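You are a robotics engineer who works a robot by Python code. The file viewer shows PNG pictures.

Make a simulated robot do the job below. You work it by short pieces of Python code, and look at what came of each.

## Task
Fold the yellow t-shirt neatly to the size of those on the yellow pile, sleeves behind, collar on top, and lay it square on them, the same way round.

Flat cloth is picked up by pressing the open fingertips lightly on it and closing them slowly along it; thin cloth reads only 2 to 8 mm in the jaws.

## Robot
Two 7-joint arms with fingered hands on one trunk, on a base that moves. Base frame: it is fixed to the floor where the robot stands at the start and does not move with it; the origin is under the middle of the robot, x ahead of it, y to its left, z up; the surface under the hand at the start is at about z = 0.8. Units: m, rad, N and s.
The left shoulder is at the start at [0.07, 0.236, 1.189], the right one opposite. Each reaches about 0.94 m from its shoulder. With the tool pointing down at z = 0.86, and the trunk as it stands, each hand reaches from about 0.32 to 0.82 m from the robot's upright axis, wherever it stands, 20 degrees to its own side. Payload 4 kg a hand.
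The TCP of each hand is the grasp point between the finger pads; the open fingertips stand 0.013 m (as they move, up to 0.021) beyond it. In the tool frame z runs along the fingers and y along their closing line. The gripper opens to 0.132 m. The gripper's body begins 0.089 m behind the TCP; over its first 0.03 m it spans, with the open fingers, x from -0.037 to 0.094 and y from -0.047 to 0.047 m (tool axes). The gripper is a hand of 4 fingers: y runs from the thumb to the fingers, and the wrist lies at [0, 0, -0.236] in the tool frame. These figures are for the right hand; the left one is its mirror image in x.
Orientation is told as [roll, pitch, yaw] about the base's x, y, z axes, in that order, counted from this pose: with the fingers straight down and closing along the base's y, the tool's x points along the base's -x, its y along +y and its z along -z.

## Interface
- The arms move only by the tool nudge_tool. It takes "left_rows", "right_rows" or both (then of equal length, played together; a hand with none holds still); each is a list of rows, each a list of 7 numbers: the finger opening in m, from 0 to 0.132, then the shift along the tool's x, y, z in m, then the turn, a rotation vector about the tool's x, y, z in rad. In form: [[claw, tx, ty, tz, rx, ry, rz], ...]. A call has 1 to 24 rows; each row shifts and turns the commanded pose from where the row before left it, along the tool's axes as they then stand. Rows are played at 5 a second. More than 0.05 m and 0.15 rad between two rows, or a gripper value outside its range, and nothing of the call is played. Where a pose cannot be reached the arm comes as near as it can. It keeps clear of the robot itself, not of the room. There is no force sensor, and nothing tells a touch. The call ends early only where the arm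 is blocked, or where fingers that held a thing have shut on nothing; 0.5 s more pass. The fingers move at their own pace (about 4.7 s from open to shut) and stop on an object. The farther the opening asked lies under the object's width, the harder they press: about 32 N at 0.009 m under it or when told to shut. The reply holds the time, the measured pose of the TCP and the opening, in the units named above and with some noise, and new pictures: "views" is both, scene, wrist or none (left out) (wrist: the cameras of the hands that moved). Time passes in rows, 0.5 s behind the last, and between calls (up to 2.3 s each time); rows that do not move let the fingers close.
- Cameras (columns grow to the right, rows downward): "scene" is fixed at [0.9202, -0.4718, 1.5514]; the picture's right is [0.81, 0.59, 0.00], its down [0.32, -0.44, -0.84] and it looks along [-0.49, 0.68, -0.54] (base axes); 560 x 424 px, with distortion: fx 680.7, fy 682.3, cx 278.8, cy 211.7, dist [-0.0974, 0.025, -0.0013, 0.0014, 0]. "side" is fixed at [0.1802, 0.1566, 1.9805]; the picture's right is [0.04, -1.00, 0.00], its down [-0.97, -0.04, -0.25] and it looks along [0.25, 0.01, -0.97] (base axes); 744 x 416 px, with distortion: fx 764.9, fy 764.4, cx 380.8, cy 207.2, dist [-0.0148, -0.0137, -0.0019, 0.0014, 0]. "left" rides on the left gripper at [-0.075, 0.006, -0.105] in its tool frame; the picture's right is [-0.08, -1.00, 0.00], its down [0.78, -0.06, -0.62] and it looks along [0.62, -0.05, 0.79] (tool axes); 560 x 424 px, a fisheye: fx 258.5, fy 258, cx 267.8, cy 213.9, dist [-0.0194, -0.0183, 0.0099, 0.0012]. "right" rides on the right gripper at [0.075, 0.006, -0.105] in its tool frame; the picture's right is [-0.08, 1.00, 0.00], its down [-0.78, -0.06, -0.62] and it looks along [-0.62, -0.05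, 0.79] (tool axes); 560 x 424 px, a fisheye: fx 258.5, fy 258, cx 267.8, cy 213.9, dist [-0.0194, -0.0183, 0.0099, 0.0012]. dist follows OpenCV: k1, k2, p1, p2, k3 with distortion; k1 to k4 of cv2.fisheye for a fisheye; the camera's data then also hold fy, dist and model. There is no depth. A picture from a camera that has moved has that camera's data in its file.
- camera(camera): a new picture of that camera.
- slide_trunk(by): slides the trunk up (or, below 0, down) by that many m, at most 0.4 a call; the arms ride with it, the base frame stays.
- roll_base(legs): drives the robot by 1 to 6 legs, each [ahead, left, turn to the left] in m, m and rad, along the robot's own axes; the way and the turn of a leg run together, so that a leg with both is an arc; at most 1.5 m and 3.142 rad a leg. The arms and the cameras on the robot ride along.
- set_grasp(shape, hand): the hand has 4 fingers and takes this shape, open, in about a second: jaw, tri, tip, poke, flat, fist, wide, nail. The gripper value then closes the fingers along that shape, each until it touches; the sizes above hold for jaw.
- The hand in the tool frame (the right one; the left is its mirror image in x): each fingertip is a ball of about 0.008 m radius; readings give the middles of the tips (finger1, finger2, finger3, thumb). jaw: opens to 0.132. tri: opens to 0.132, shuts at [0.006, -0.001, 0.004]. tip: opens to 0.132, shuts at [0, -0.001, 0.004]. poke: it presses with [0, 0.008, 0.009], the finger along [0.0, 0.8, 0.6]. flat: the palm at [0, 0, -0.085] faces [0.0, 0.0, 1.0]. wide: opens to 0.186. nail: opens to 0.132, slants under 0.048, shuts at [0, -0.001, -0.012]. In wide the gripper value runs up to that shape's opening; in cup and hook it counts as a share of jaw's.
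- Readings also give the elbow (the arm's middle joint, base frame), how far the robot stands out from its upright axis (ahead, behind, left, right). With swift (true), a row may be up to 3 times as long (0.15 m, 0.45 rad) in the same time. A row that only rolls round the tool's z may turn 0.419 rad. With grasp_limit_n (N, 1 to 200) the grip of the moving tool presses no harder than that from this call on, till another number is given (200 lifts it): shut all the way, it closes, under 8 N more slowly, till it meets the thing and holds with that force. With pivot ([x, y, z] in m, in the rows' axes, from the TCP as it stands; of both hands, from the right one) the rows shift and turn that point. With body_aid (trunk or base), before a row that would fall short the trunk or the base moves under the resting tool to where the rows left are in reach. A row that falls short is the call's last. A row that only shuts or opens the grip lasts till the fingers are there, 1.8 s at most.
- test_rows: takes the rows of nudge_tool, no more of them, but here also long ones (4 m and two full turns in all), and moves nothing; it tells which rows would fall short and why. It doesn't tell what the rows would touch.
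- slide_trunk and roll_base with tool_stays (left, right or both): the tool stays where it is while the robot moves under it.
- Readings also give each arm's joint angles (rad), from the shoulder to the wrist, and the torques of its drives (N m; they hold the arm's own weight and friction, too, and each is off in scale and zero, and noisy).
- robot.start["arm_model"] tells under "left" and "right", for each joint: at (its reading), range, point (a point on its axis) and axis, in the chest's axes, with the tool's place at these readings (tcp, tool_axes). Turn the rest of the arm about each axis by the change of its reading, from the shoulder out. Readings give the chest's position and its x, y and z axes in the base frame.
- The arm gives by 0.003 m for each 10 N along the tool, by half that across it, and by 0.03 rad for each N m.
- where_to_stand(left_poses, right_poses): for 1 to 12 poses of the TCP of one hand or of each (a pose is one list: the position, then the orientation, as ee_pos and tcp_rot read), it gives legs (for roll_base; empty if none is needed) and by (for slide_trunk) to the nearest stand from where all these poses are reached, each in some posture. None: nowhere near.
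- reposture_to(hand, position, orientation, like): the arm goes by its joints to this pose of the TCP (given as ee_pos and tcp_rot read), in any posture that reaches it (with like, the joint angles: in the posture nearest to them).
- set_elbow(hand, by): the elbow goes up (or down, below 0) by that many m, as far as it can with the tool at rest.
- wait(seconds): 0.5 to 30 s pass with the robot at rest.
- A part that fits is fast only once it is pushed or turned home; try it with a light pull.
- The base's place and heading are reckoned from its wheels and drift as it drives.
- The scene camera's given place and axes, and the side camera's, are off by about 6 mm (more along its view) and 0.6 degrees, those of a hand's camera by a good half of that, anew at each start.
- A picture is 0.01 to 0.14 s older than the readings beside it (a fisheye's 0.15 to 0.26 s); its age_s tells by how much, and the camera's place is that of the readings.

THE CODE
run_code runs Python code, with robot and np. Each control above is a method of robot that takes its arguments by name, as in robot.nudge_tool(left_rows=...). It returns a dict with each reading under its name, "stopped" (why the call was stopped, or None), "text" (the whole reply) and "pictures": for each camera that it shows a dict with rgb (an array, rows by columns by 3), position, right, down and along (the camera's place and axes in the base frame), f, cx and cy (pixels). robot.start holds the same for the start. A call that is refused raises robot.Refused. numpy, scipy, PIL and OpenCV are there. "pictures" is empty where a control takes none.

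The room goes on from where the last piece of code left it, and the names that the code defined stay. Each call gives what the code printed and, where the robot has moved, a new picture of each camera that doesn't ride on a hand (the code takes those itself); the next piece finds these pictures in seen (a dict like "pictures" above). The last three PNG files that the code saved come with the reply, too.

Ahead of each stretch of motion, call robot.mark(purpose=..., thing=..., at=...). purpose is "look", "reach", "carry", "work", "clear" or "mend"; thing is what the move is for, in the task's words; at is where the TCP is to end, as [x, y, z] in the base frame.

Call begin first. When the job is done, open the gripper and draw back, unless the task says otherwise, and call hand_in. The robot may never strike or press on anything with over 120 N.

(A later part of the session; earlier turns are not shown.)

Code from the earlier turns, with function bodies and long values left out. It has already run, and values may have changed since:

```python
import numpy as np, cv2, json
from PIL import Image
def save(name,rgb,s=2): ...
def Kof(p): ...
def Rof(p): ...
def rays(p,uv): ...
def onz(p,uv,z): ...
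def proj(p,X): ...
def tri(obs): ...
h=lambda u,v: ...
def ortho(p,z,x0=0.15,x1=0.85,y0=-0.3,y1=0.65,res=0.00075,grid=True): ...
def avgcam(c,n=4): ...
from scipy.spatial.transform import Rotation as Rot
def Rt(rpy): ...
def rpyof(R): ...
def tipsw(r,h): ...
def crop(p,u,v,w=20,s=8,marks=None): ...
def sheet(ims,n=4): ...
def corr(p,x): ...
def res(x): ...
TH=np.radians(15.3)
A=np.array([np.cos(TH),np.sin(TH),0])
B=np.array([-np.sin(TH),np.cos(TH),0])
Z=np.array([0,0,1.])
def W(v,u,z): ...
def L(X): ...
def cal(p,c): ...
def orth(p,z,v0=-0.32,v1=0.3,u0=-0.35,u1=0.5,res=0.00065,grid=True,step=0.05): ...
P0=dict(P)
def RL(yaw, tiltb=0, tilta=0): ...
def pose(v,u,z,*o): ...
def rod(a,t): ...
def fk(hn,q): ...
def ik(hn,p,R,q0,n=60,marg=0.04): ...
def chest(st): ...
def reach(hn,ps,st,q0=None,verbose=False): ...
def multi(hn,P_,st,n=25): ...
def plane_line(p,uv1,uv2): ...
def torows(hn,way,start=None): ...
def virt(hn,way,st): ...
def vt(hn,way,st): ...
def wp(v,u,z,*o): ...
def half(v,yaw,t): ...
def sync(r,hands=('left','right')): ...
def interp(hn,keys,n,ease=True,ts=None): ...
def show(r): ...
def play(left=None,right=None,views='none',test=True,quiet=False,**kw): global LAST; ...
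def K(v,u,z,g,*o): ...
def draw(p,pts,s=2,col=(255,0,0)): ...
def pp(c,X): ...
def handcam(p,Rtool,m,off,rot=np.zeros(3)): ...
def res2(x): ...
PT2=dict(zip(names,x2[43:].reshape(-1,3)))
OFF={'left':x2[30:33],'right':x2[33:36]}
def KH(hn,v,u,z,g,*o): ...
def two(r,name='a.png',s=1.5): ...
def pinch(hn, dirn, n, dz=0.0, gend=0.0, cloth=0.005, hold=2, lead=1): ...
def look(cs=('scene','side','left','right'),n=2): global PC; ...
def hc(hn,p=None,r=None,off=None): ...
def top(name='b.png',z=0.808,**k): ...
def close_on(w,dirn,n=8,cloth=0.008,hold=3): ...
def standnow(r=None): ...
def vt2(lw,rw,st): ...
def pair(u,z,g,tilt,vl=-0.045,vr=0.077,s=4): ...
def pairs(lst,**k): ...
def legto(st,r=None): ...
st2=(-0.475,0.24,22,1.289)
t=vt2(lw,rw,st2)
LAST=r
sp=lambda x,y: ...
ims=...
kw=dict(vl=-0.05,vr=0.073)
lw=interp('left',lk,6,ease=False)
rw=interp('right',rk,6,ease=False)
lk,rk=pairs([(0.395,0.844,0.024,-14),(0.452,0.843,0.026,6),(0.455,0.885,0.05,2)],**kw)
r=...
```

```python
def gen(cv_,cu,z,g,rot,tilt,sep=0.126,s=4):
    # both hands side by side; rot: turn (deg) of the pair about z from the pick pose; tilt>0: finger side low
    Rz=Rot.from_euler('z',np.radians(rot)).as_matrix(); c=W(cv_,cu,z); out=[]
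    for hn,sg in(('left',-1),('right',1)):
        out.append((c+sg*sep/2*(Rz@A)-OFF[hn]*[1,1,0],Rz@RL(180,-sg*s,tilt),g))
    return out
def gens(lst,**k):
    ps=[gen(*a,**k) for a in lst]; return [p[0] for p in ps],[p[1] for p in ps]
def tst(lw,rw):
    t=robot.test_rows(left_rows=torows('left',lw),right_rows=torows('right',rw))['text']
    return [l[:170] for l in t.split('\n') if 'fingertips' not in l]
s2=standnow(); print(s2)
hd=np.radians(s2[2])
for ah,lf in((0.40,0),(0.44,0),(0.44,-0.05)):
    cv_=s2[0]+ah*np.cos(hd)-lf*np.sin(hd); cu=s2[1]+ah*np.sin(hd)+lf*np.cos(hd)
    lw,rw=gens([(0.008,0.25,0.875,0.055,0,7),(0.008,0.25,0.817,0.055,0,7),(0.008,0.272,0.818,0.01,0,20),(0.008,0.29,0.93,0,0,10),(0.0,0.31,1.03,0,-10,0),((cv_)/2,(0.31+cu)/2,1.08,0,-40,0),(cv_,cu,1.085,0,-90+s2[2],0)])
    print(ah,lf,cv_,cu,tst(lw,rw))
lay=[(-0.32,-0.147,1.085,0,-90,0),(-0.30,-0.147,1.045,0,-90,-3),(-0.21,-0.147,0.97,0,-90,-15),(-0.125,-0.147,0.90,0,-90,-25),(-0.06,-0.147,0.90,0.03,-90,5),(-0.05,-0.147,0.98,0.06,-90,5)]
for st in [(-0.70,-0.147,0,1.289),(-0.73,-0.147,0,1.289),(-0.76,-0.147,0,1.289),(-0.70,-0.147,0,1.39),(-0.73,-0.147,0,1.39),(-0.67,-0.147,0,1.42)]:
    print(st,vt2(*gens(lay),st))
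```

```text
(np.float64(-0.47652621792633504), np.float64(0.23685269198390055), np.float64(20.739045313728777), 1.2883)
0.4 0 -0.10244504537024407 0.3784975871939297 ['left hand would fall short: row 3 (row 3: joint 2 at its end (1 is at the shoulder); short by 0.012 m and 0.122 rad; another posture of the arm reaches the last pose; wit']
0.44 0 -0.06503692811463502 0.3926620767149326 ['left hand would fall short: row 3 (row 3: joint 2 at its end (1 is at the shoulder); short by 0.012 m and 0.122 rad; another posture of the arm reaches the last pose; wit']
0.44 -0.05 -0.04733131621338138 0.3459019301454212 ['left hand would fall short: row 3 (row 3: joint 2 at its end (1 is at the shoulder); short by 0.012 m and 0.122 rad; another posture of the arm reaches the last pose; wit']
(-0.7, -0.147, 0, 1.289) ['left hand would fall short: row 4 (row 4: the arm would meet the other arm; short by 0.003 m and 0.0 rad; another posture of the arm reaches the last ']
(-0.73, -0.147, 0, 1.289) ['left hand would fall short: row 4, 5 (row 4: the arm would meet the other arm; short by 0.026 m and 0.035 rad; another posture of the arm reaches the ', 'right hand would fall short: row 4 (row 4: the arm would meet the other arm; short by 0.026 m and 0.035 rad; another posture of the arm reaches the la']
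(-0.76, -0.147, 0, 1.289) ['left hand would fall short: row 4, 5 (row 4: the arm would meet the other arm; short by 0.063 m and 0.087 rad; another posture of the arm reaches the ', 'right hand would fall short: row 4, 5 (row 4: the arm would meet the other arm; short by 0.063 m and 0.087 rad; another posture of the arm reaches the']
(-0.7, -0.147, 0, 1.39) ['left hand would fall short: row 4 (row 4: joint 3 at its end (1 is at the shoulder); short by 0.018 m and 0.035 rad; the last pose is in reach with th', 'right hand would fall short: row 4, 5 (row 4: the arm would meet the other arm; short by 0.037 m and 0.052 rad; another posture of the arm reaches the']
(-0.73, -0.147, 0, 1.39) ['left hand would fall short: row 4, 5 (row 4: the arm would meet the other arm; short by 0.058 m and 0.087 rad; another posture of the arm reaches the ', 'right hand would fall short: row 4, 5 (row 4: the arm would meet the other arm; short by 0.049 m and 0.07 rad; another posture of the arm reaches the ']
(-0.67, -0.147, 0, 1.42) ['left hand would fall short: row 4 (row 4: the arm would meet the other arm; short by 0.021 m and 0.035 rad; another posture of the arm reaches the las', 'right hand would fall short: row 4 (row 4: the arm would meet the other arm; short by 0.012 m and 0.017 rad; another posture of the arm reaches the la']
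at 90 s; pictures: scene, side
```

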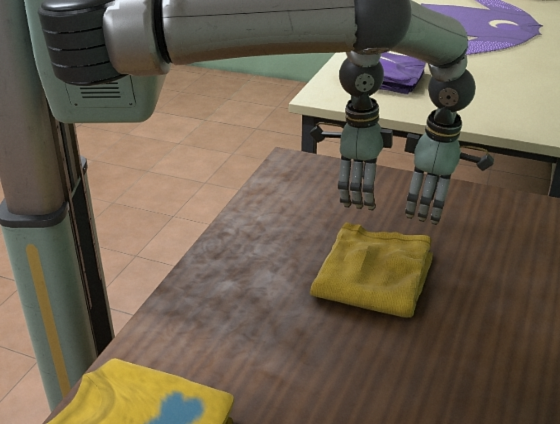

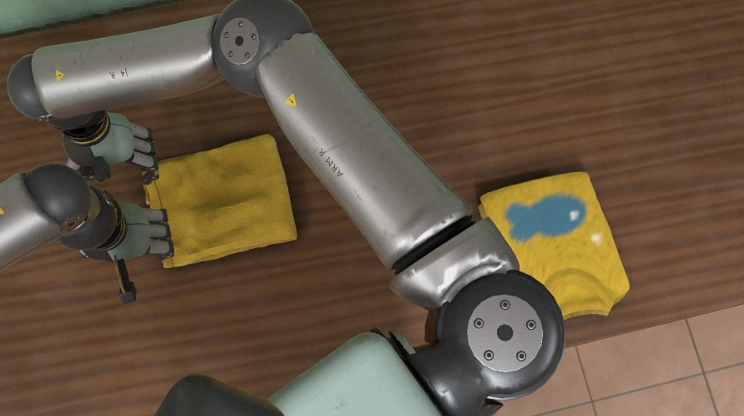

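```python
cv_,cu=-0.102,0.378
for tl in (9,11):
    lw,rw=gens([(0.008,0.25,0.875,0.055,0,6),(0.008,0.25,0.817,0.055,0,6),(0.008,0.272,0.817,0.01,0,tl),(0.008,0.29,0.93,0,0,5),(0.0,0.31,1.03,0,-10,0),(cv_/2,(0.31+cu)/2,1.08,0,-40,0),(cv_,cu,1.085,0,-90+s2[2],0)])
    print(tl,tst(lw,rw))
for s_ in (4,7):
  for st in [(-0.68,-0.147,0,1.289),(-0.66,-0.147,0,1.289),(-0.64,-0.147,0,1.289)]:
    print(s_,st,vt2(*gens(lay,s=s_),st))
```

```text
9 ['every row is in reach']
11 ['every row is in reach']
4 (-0.68, -0.147, 0, 1.289) ['every row is in reach']
4 (-0.66, -0.147, 0, 1.289) ['every row is in reach']
4 (-0.64, -0.147, 0, 1.289) ['every row is in reach']
7 (-0.68, -0.147, 0, 1.289) ['every row is in reach']
7 (-0.66, -0.147, 0, 1.289) ['every row is in reach']
7 (-0.64, -0.147, 0, 1.289) ['every row is in reach']
at 90 s; pictures: scene, side
```

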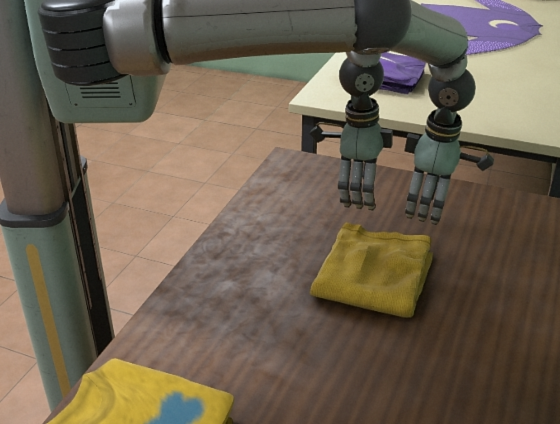

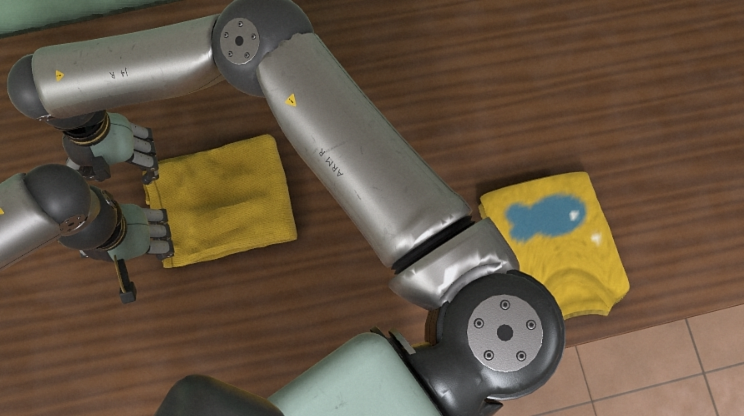

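```python
robot.mark(purpose='reach',thing='folded yellow t-shirt, its fold',at=[float(a) for a in W(0.071,0.25,0.818)])
lk,rk=gens([(0.008,0.32,0.88,0.058,0,4),(0.008,0.249,0.856,0.058,0,6)])
r=play(interp('left',lk,11),interp('right',rk,11),views='wrist'); two(r); look()
Image.fromarray(np.hstack([orth(hc(hn),0.815,v0=-0.14,v1=0.16,u0=0.18,u1=0.48,res=0.0005,step=0.02) for hn in('left','right')])).save('b.png')
Image.fromarray(crop(PC['scene'],365,275,w=75,s=6)).save('c.png')
print(L(tipsw(r,'left')+OFF['left']),L(tipsw(r,'right')+OFF['right']))
```

```text
left L [-0.0505  0.2463  0.8559] err [ 0.0001  0.0014 -0.0001] rot err [-0.003 -0.004  0.002] gap 0.0561
   tips [ 0.0364  0.0048  0.0366  0.005   0.0353  0.0053 -0.0381  0.0034] 
   q [1.59, -0.337, -1.988, 1.459, -1.243, -0.024, 1.443] tau [17.05, 0.34, 9.22, -0.06, -0.08, -0.1, -0.04]
right L [0.0694 0.2364 0.8557] err [-0.0009  0.0012 -0.0003] rot err [-0.     0.001 -0.001] gap 0.0567
   tips [ 0.0364  0.0056  0.0364  0.0048  0.0365  0.0056 -0.0381  0.0038] 
   q [1.698, 0.653, -2.154, 1.744, -0.962, 0.098, -1.716] tau [20.0, -1.46, 6.19, -1.65, 0.16, 0.28, -0.07]
t 93.7 stopped None chest [0.0498, 0.1959, 1.2882]
[[-0.0771  0.2147  0.8458]
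 [-0.0542  0.2144  0.8473]
 [-0.0308  0.2156  0.8488]
 [-0.0542  0.2885  0.8564]] [[0.0923 0.2149 0.8448]
 [0.0702 0.2147 0.8471]
 [0.0478 0.2145 0.8479]
 [0.0712 0.2887 0.8558]]
at 94 s; pictures: scene, side, a.png, b.png, c.png
```

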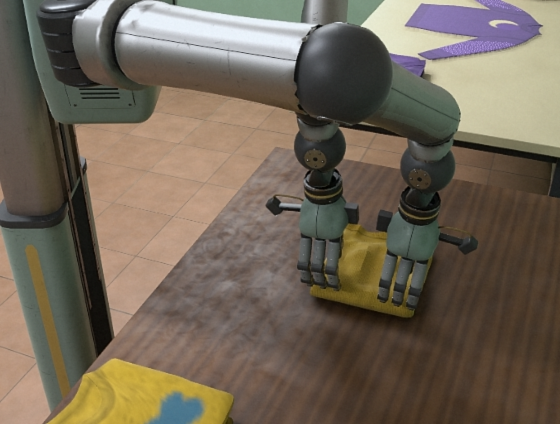

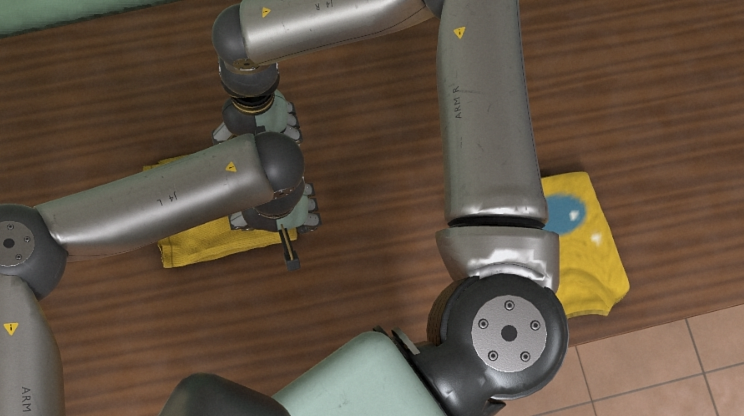

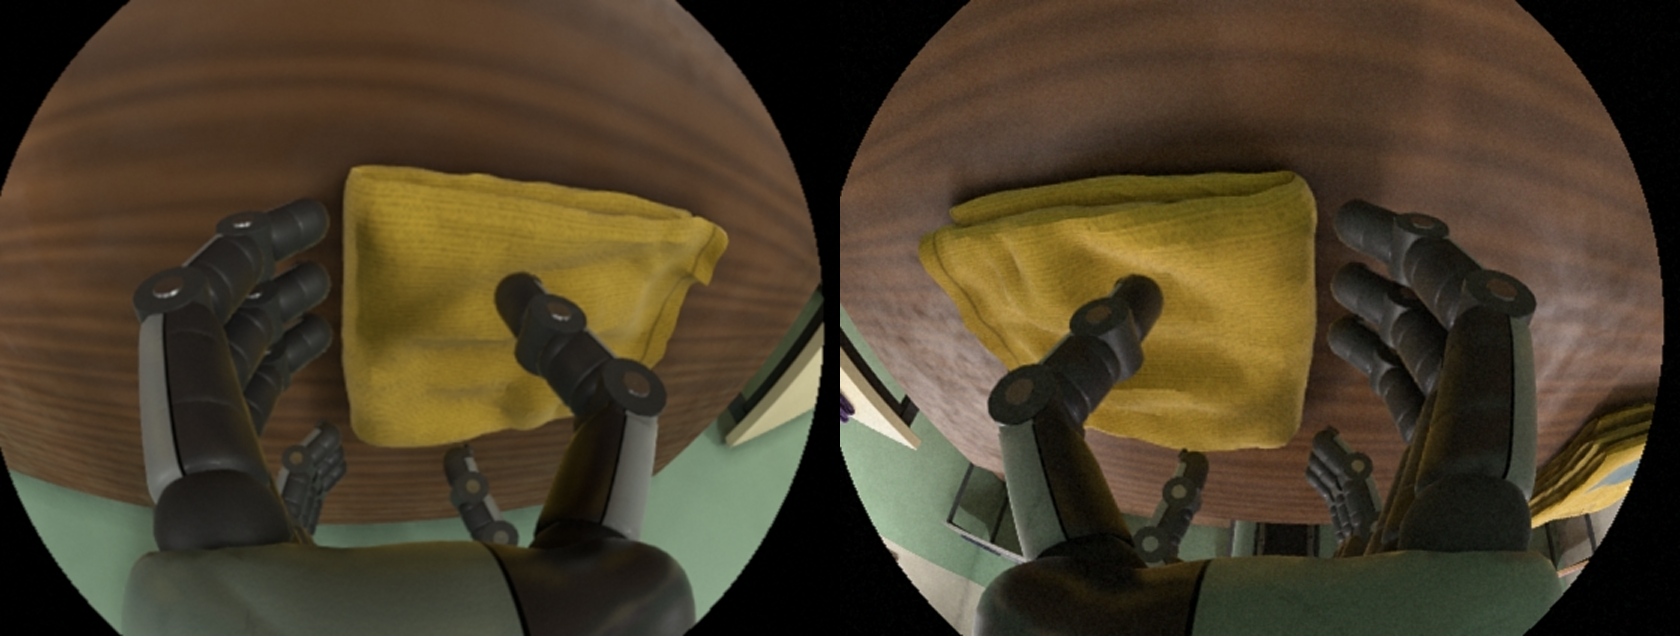

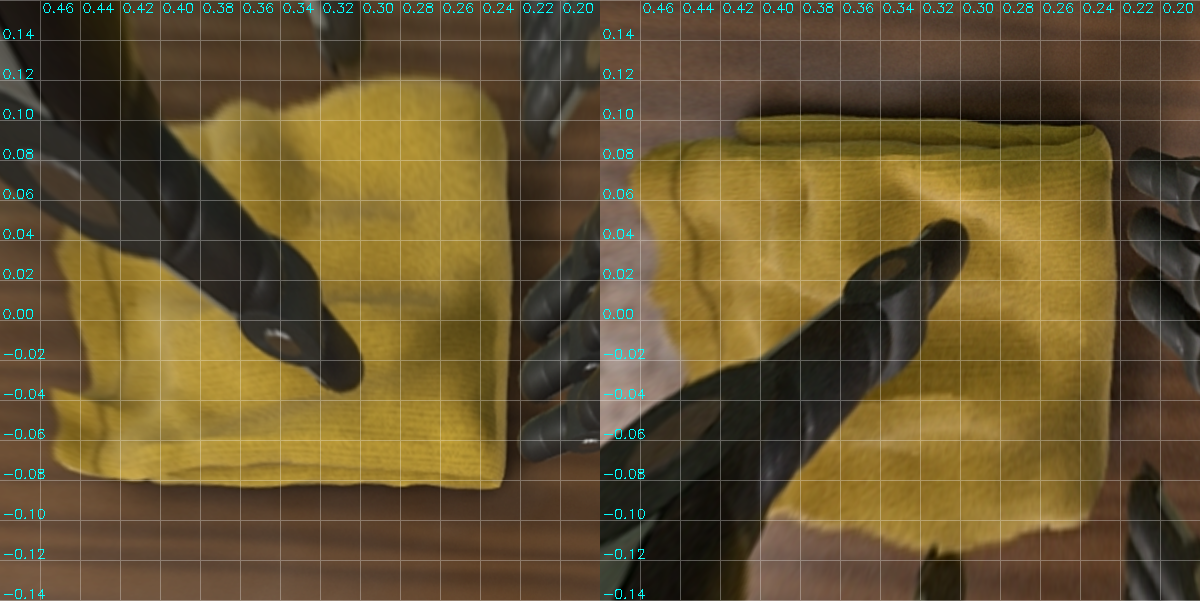

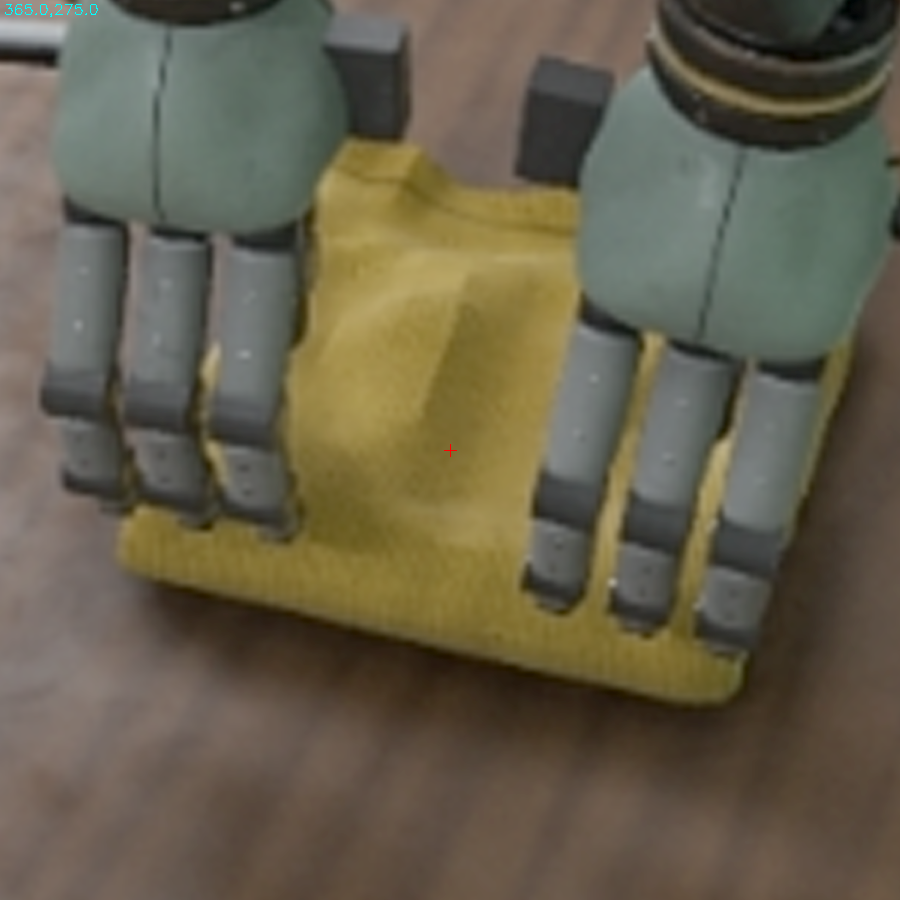

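```python
robot.mark(purpose='work',thing='folded yellow t-shirt, pinch its fold',at=[float(a) for a in W(0.071,0.27,0.817)])
lk,rk=gens([(0.008,0.247,0.8175,0.054,0,6)])
lw=interp('left',lk,7); rw=interp('right',rk,7)
seq=[(0.008,0.247,0.8175,0.054,0,6)]
for f_ in np.linspace(0,1,9)[1:]:
    g=0.054-(0.054-0.017)*f_; seq.append((0.008,0.247+(0.054-g)/2,0.8175-0.001*f_,g,0,6+4.5*f_))
seq+=[(0.008,0.268,0.8165,0.0,0,10.5)]*3
l2,r2=gens(seq)
r=play(lw+l2,rw+r2,views='wrist',grasp_limit_n=12)
look()
Image.fromarray(np.hstack([crop(PC[c],265,200,w=130,s=3) for c in('left','right')])).save('a.png')
Image.fromarray(crop(PC['scene'],365,275,w=75,s=6)).save('c.png')
```

```text
left L [-0.0509  0.2652  0.8176] err [-0.0002  0.0012  0.0011] rot err [-0.005 -0.005 -0.002] gap 0.0168
   tips [ 0.0139  0.0034  0.0151  0.0039  0.0132  0.0036 -0.0112  0.0003] 
   q [1.524, -0.38, -2.075, 1.374, -1.248, -0.056, 1.412] tau [15.65, -0.5, 8.05, 0.25, -0.36, 0.06, -0.03]
right L [0.069  0.2559 0.8174] err [-0.0014  0.0015  0.0009] rot err [-0.001 -0.001 -0.   ] gap 0.0151
   tips [ 0.0136  0.0036  0.0148  0.0051  0.0121  0.0042 -0.0114  0.0009] 
   q [1.609, 0.637, -2.164, 1.684, -0.833, 0.066, -1.758] tau [20.8, -0.66, 6.11, -1.61, 0.43, 0.2, 0.0]
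t 97.9 stopped None chest [0.0495, 0.1954, 1.2879]
at 98 s; pictures: scene, side, a.png, c.png
```

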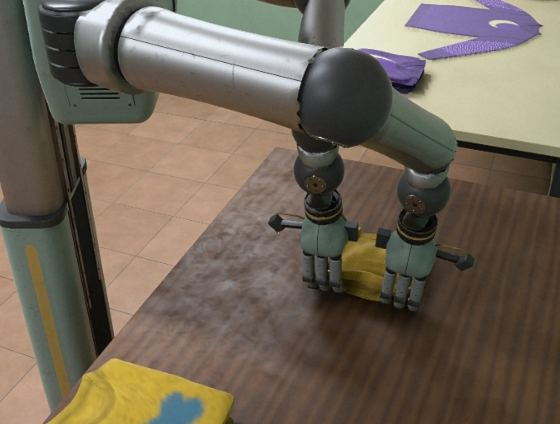

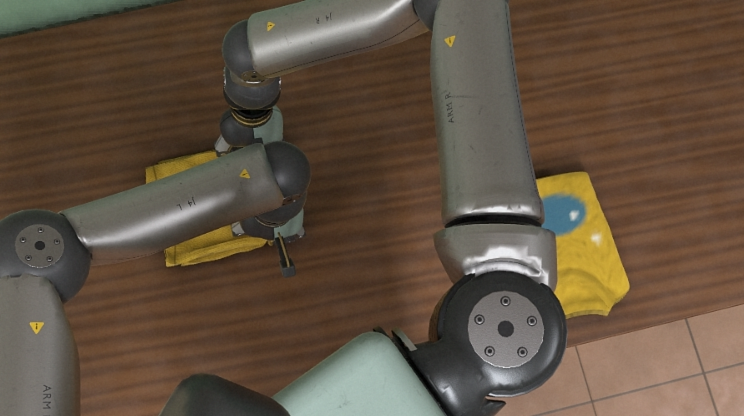

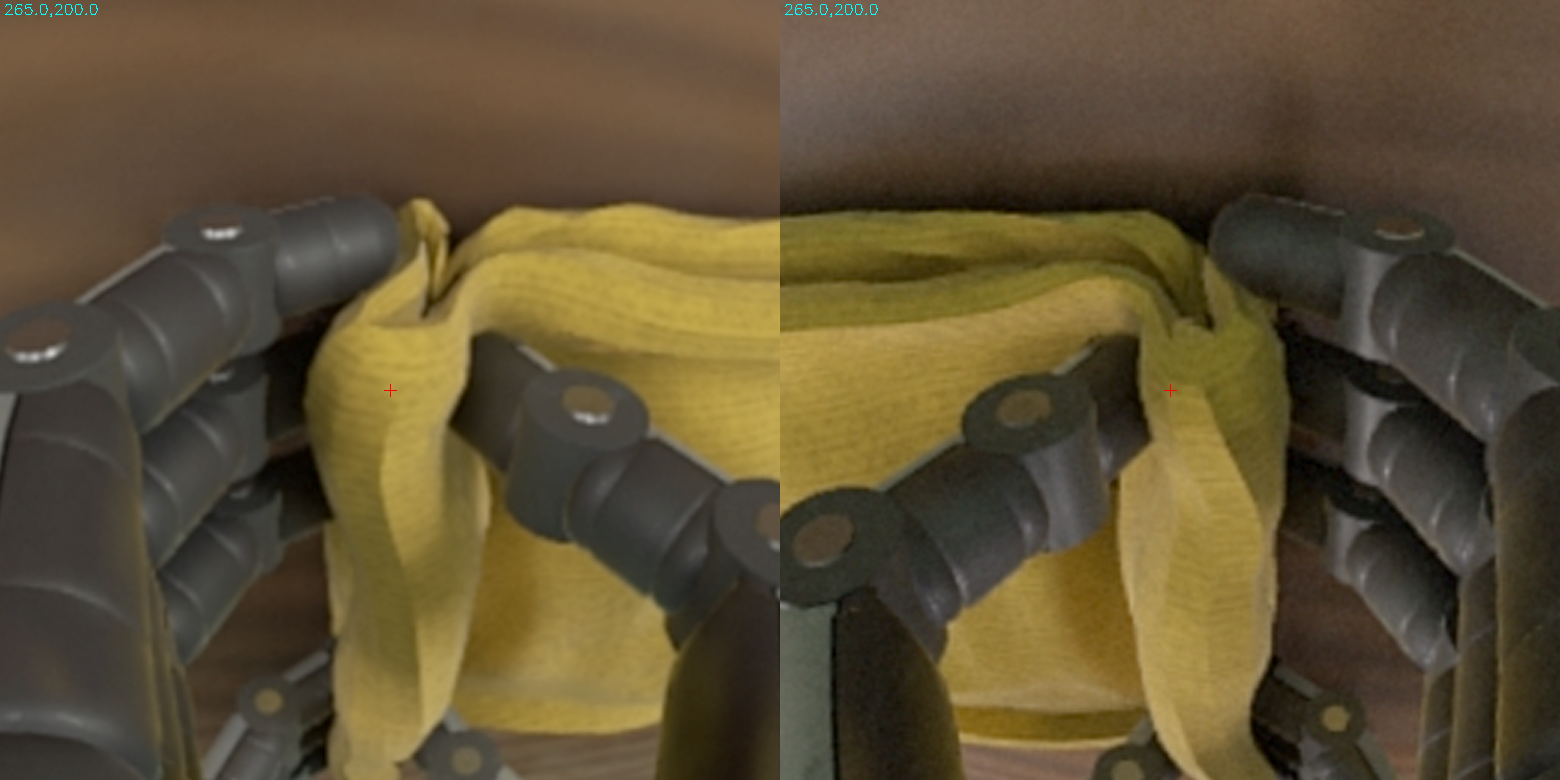

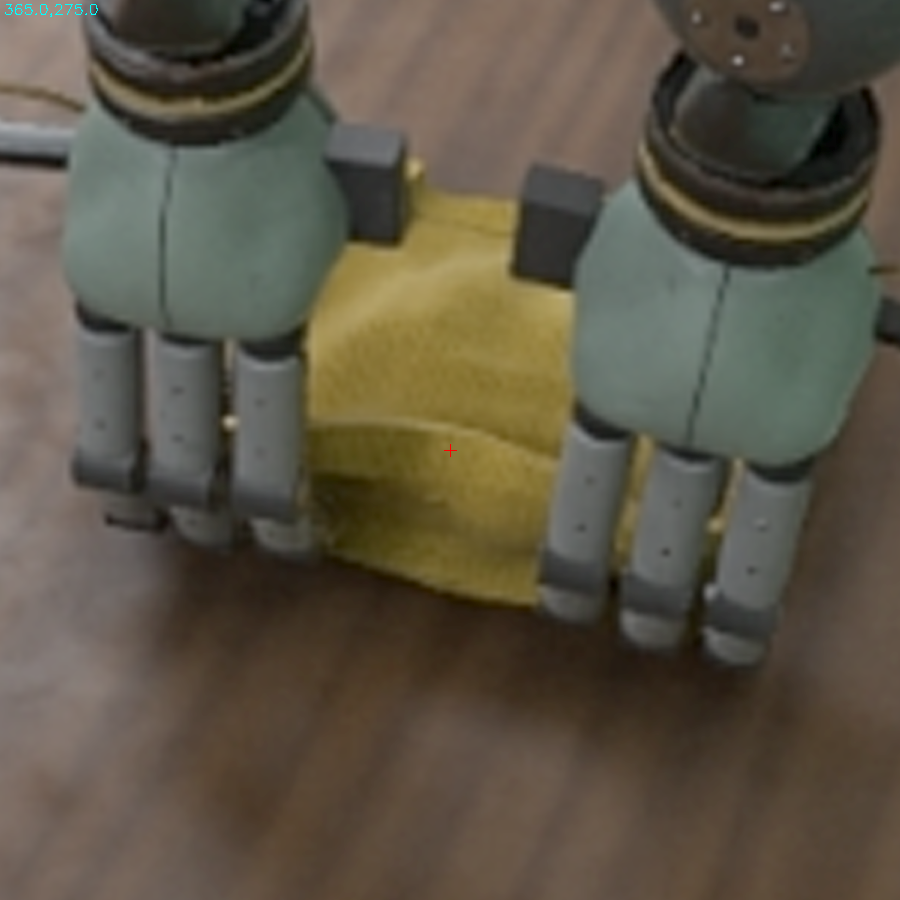

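```python
robot.mark(purpose='carry',thing='folded yellow t-shirt',at=[float(a) for a in W(-0.125,-0.21,0.9)])
lk,rk=gens([(0.008,0.305,0.88,0,0,6),(0.008,0.35,0.96,0,0,0),(0.0,0.365,1.04,0,-8,0)])
r=play(interp('left',lk,16),interp('right',rk,16),views='wrist'); two(r)
look(('scene',))
Image.fromarray(crop(PC['scene'],380,200,w=100,s=4)).save('c.png')
```

```text
left L [-0.0584  0.372   1.0402] err [-0.0006  0.0022  0.0002] rot err [-0.002 -0.002 -0.002] gap 0.0107
   tips [ 0.0107  0.0041  0.0149  0.0048  0.0099  0.0033 -0.0095  0.002 ] 
   q [2.012, 0.166, -1.843, 1.943, -1.208, 0.264, 1.281] tau [17.12, 1.57, 9.06, -2.23, 0.01, 0.03, -0.04]
right L [0.0604 0.3445 1.0406] err [-0.0015  0.0019  0.0006] rot err [ 0.003 -0.001 -0.002] gap 0.0109
   tips [ 0.0104  0.0038  0.0146  0.0055  0.0099  0.0037 -0.01    0.0004] 
   q [2.009, 0.344, -2.014, 1.637, -1.237, 0.454, -1.372] tau [21.34, 0.49, 6.64, -4.7, -0.02, 0.13, 0.07]
t 101.8 stopped None chest [0.0488, 0.1972, 1.2889]
at 103 s; pictures: scene, side, a.png, c.png
```

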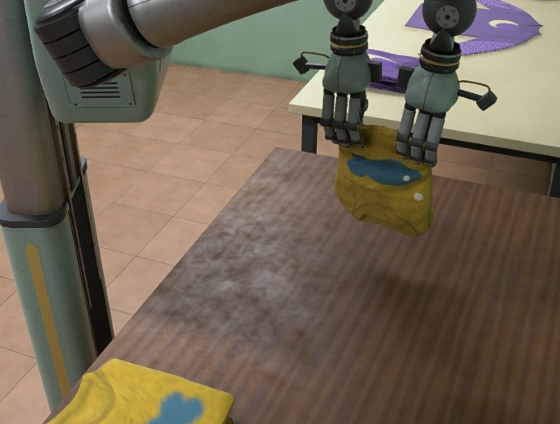

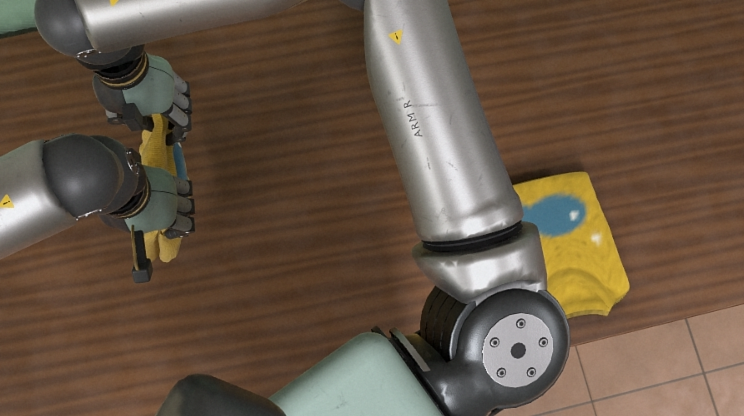

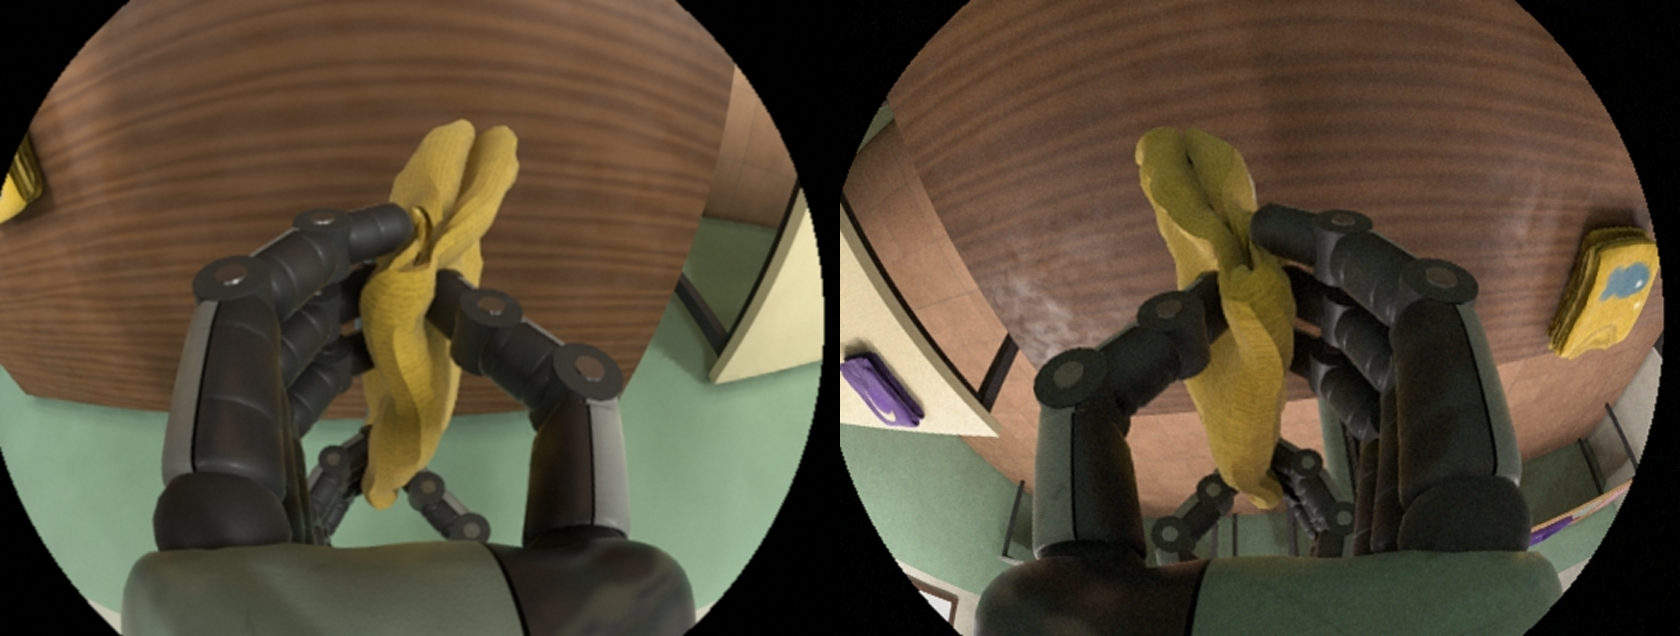

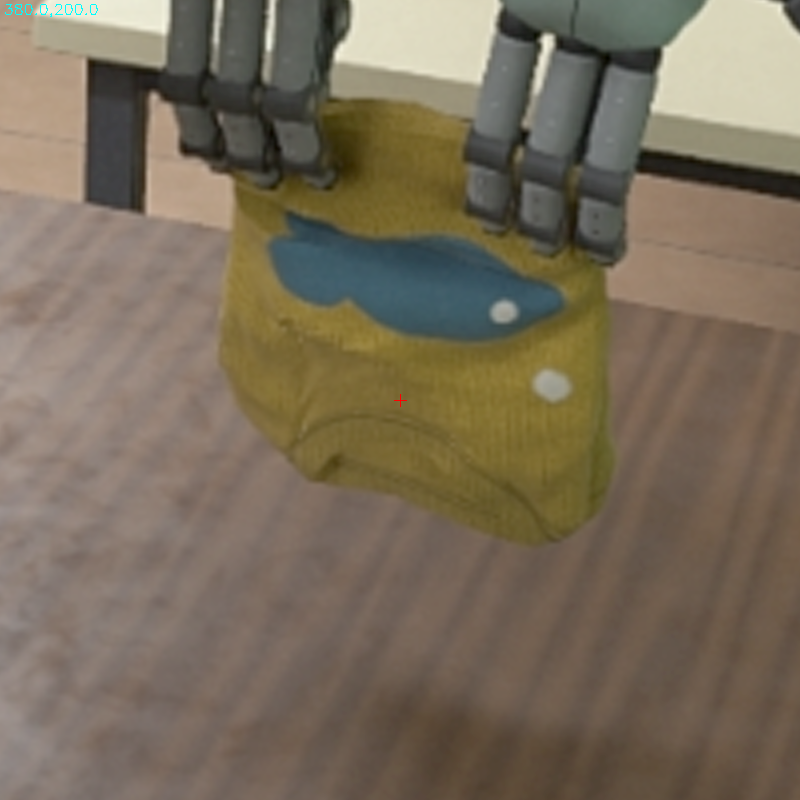

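```python
look(('scene','left','right','side'))
def pairframe(r=None):
    r=r or LAST; pl=np.array(r['left_ee_pos'])+OFF['left']; pr=np.array(r['right_ee_pos'])+OFF['right']
    e1=(pr-pl); e1[2]=0; e1/=np.linalg.norm(e1); e2=np.cross(Z,e1); return (pl+pr)/2,e1,e2
def onplane(p,uv,p0,n):
    d=rays(p,uv); t=((p0-p['position'])@n)/(d@n); return p['position']+d*t[:,None]
def sideview(hn,off,res=0.0006):
    c,e1,e2=pairframe(); ys=np.arange(-0.12,0.12,res); zs=np.arange(0.04,-0.26,-res); Y,Z_=np.meshgrid(ys,zs)
    X=c+off*e1+Y.reshape(-1,1)*e2+Z_.reshape(-1,1)*Z; p=hc(hn); uv=proj(p,X).astype(np.float32)
    im=np.ascontiguousarray(cv2.remap(p['rgb'],uv[:,0].reshape(Y.shape),uv[:,1].reshape(Y.shape),cv2.INTER_CUBIC))
    for y in np.arange(-0.1,0.11,0.05): cv2.line(im,(int((y+0.12)/res),0),(int((y+0.12)/res),im.shape[0]),(255,255,255),1)
    for z in np.arange(0,-0.26,-0.05): cv2.line(im,(0,int((0.04-z)/res)),(im.shape[1],int((0.04-z)/res)),(255,255,255),1)
    return im
c,e1,e2=pairframe(); sp=lambda x,y:(280+x/4,100+y/4)
for yy in (0,0.03,0.06):
    X=onplane(PC['scene'],[sp(222,365),sp(312,480),sp(550,542),sp(612,480),sp(505,312),sp(552,385)],c+yy*e2,e2)-c
    print(yy,np.c_[X@e1,X[:,2]].round(3).tolist())
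Image.fromarray(np.hstack([crop(PC['left'],300,130,w=70,s=5),crop(PC['right'],240,130,w=70,s=5)])).save('a.png')
for hn,pts in(('left',[(465,122),(505,127)]),('right',[(1160-840,128),(1205-840,130)])):
    for dz in(-0.14,-0.16,-0.18):
        X=onz(hc(hn),np.array(pts)/1.5,c[2]+dz)-c; print(hn,dz,np.c_[X@e1,X@e2].round(3).tolist())
Image.fromarray(crop(PC['side'],165,200,w=90,s=4)).save('b.png')
```

```text
0 [[-0.085, -0.114], [-0.038, -0.16], [0.074, -0.156], [0.097, -0.116], [0.041, -0.05], [0.065, -0.079]]
0.03 [[-0.098, -0.133], [-0.05, -0.181], [0.066, -0.177], [0.089, -0.136], [0.032, -0.068], [0.057, -0.097]]
0.06 [[-0.111, -0.153], [-0.061, -0.202], [0.058, -0.197], [0.082, -0.156], [0.023, -0.086], [0.049, -0.116]]
left -0.14 [[-0.091, 0.032], [-0.092, 0.058]]
left -0.16 [[-0.087, 0.036], [-0.088, 0.063]]
left -0.18 [[-0.083, 0.039], [-0.084, 0.069]]
right -0.14 [[0.09, 0.049], [0.085, 0.021]]
right -0.16 [[0.086, 0.053], [0.081, 0.023]]
right -0.18 [[0.082, 0.058], [0.076, 0.025]]
at 103 s; pictures: a.png, b.png
```

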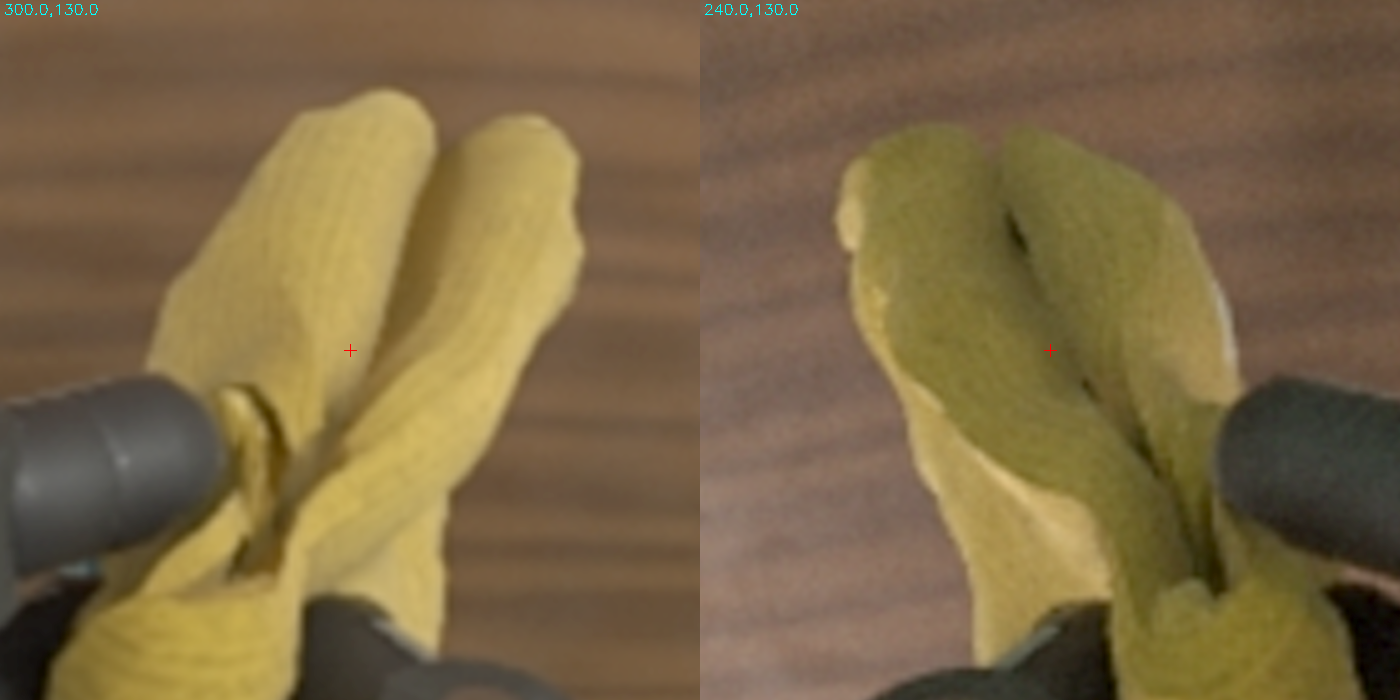

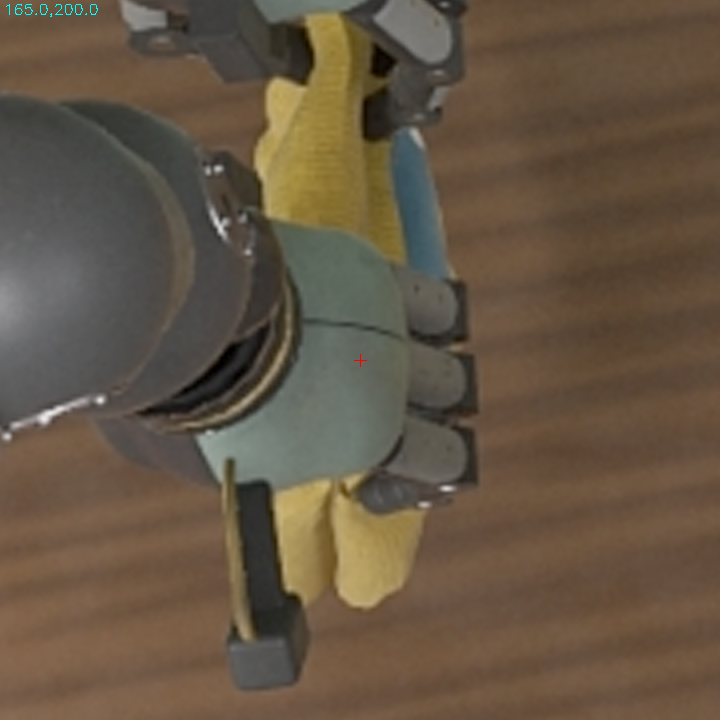

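```python
s2=standnow(); hd=np.radians(s2[2]); ah=0.335
cv_=s2[0]+ah*np.cos(hd); cu=s2[1]+ah*np.sin(hd)
lk,rk=gens([(-0.07,0.365,1.075,0,-38,-7),(cv_,cu,1.08,0,-90+s2[2],-18)])
lw,rw=interp('left',lk,15),interp('right',rk,15)
print(tst(lw,rw))
st3=(-0.672,-0.147,0,1.289)
lay=[(-0.337,-0.147,1.08,0,-90,-18),(-0.345,-0.147,1.015,0,-90,-18),(-0.26,-0.147,1.0,0,-90,-22),(-0.19,-0.147,0.95,0,-90,-26),(-0.125,-0.147,0.90,0,-90,-27),(-0.06,-0.147,0.90,0.03,-90,5),(-0.05,-0.147,0.98,0.06,-90,5)]
t=vt2(*gens(lay),st3); print(t); print(legto(st3))
if 'every' in t[0]:
    r=play(lw,rw)
    r=robot.roll_base(legs=[legto(st3)]); LAST=r; sync(r); show(r); print(standnow())
    look(); Image.fromarray(np.hstack([cv2.resize(PC[c]['rgb'],None,fx=1.5,fy=1.5,interpolation=cv2.INTER_CUBIC) for c in('left','right')])).save('a.png')
```

```text
['every row is in reach']
['every row is in reach']
[-0.2628054331905964, -0.344275234571249, -0.36196462444486754]
left L [-0.182   0.4123  1.0798] err [-0.0009  0.0017 -0.0002] rot err [-0.002 -0.003 -0.001] gap 0.0099
   tips [ 0.0087  0.0046  0.0137  0.0052  0.0099  0.0033 -0.0095  0.002 ] 
   q [2.094, 0.461, -1.852, 2.169, -1.133, 0.656, 0.209] tau [16.42, 0.62, 8.32, -1.66, -0.53, 0.42, 0.03]
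right L [-0.1435  0.2856  1.0797] err [-0.0023  0.0025 -0.0003] rot err [-0.003  0.    -0.002] gap 0.0095
   tips [ 0.0091  0.0042  0.0146  0.0055  0.0096  0.0039 -0.0097  0.0021] 
   q [2.077, 0.511, -1.824, 2.215, -1.173, 0.651, 0.195] tau [16.31, 0.5, 5.1, -4.61, -0.29, 0.79, 0.1]
t 106.2 stopped None chest [0.048, 0.197, 1.2889]
left L [-0.3301 -0.0752  1.0793] err [0. 0. 0.] rot err [0. 0. 0.] gap 0.0097
   tips [ 0.0087  0.0046  0.0137  0.0052  0.0091  0.0041 -0.0095  0.002 ] 
   q [2.094, 0.461, -1.852, 2.168, -1.133, 0.658, 0.208] tau [15.97, -0.47, 8.46, -1.68, -0.26, 0.27, 0.02]
right L [-0.3373 -0.2074  1.0796] err [0. 0. 0.] rot err [0. 0. 0.] gap 0.0095
   tips [ 0.0091  0.0042  0.0146  0.0055  0.0096  0.0039 -0.0097  0.0021] 
   q [2.077, 0.51, -1.826, 2.211, -1.175, 0.653, 0.19] tau [17.24, 0.96, 5.64, -3.4, -0.33, 0.67, 0.15]
t 109.2 stopped None chest [-0.035, -0.2172, 1.2888]
(np.float64(-0.6695223112274066), np.float64(-0.14308687948835883), np.float64(0.4563393660976376), 1.2888)
at 111 s; pictures: scene, side, a.png
```

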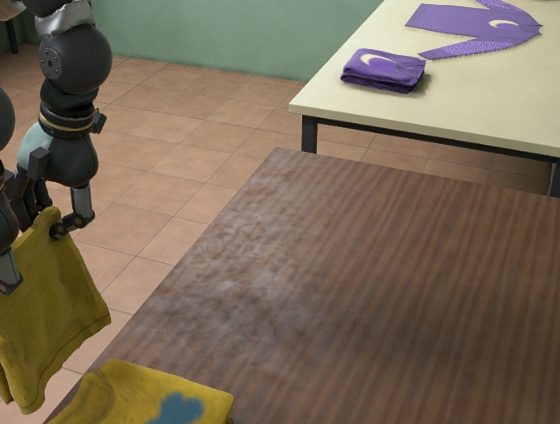

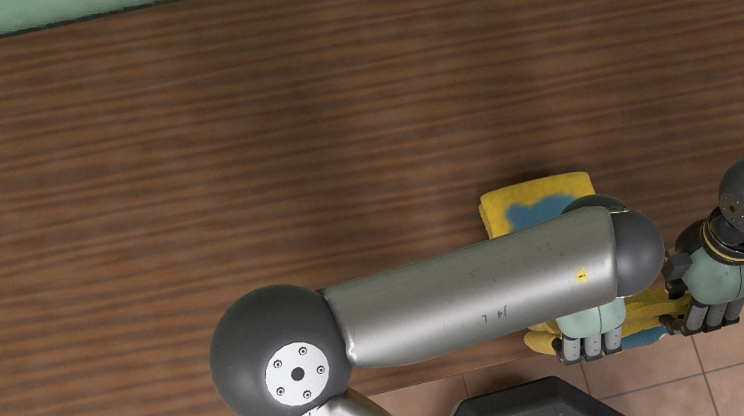

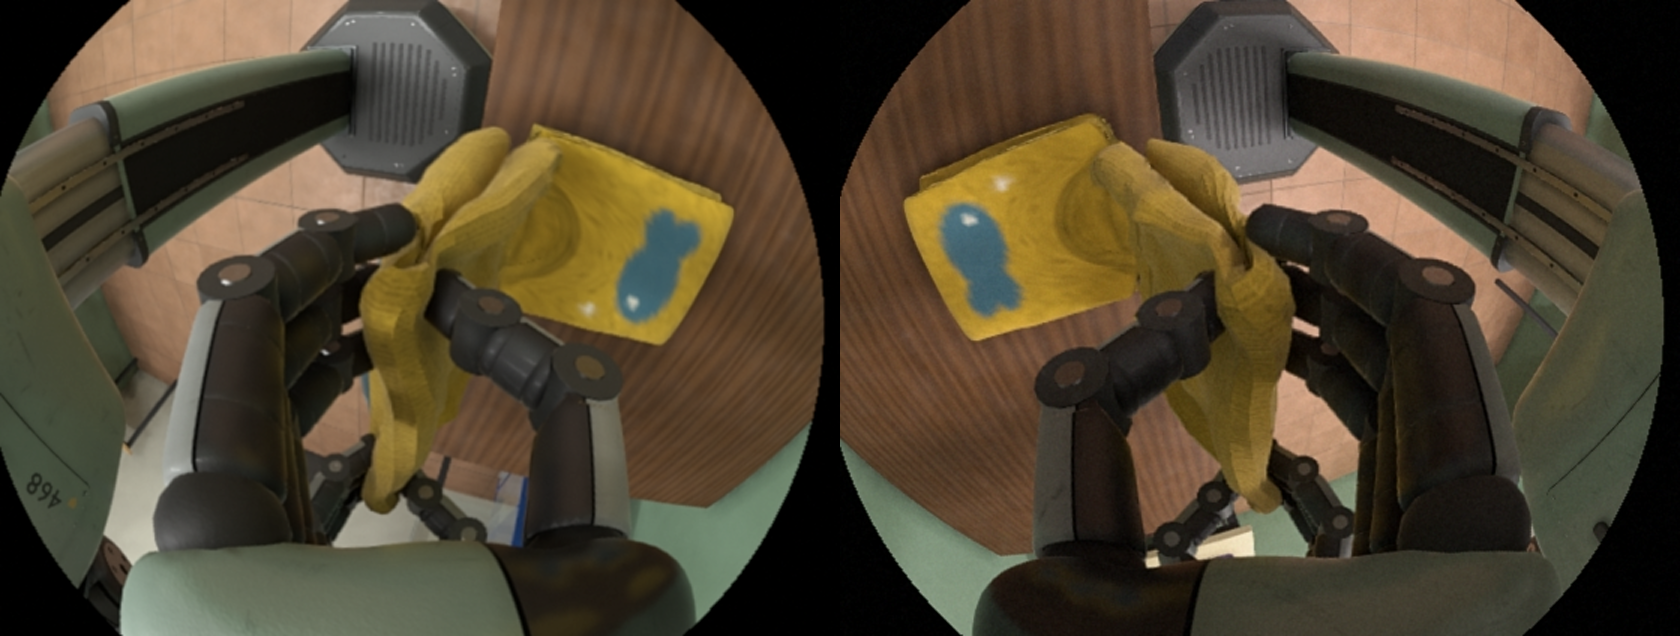

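```python
look(n=3)
kk=dict(v0=-0.36,v1=-0.04,u0=-0.28,u1=-0.01,res=0.0005,step=0.02)
Image.fromarray(np.hstack([orth(hc('left',off=np.zeros(3)),0.861,**kk),orth(hc('right',off=np.zeros(3)),0.861,**kk),orth(cal(P0['side'],'side'),0.861,**kk)])).save('a.png')
def blob(p,uv,w=7):
    u,v=int(round(uv[0])),int(round(uv[1])); a=p['rgb'][v-w:v+w+1,u-w:u+w+1].astype(float); m=a.min(axis=2); m=np.clip(m-(m.max()+np.median(m))/2,0,None)
    yy,xx=np.mgrid[-w:w+1,-w:w+1]; return np.array([u+(m*xx).sum()/m.sum(),v+(m*yy).sum()/m.sum()])
obs={'left':{'eye':(632/1.5,302/1.5),'bub':(588/1.5,310/1.5)},'right':{'eye':((969-840)/1.5,218/1.5),'bub':((1002-840)/1.5,183/1.5)}}
for hn in obs:
    for n,uv in obs[hn].items():
        b=blob(PC[hn],uv); X=onz(hc(hn,off=np.zeros(3)),[b],PT2[n][2])[0]; print(hn,n,b,L(X),'true-told',L(PT2[n])-L(X))
for n in('eye','bub'): print(n,L(tri([(hc(hn,off=np.zeros(3)),blob(PC[hn],obs[hn][n])) for hn in obs])[0]))
ims=[]
for c,hn in [('scene','left'),('scene','right'),('side','left'),('side','right')]:
    p=PC[c]; T=tipsw(LAST,hn); uv=proj(p,T); rad=0.008*p['f']/np.linalg.norm(T-p['position'],axis=1)
    ims+= [crop(p,*uv[3 if c=='scene' else 1],w=35,s=6,marks=[(a,b,r_) for (a,b),r_ in zip(uv,rad)])]
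Image.fromarray(sheet(ims)).save('b.png')
Image.fromarray(crop(PC['scene'],110,310,w=115,s=4)).save('c.png')
show(LAST)
```

```text
left eye [421.4083 200.9968] [-0.1627 -0.1858  0.8622] true-told [ 0.0115 -0.0025  0.    ]
left bub [392.0817 205.4963] [-0.2033 -0.2078  0.864 ] true-told [ 0.0092 -0.0024  0.    ]
right eye [ 85.6722 146.1534] [-0.1647 -0.1931  0.8622] true-told [0.0135 0.0048 0.    ]
right bub [107.3994 122.2967] [-0.206  -0.2135  0.864 ] true-told [0.0119 0.0033 0.    ]
eye [-0.1599 -0.1905  0.8539]
bub [-0.2025 -0.2118  0.8575]
left L [-0.3301 -0.0752  1.0793] err [0. 0. 0.] rot err [0. 0. 0.] gap 0.0097
   tips [ 0.0087  0.0046  0.0137  0.0052  0.0091  0.0041 -0.0095  0.002 ] 
   q [2.094, 0.461, -1.852, 2.168, -1.133, 0.658, 0.208] tau [15.97, -0.47, 8.46, -1.68, -0.26, 0.27, 0.02]
right L [-0.3373 -0.2074  1.0796] err [0. 0. 0.] rot err [0. 0. 0.] gap 0.0095
   tips [ 0.0091  0.0042  0.0146  0.0055  0.0096  0.0039 -0.0097  0.0021] 
   q [2.077, 0.51, -1.826, 2.211, -1.175, 0.653, 0.19] tau [17.24, 0.96, 5.64, -3.4, -0.33, 0.67, 0.15]
t 109.2 stopped None chest [-0.035, -0.2172, 1.2888]
at 111 s; pictures: a.png, b.png, c.png
```

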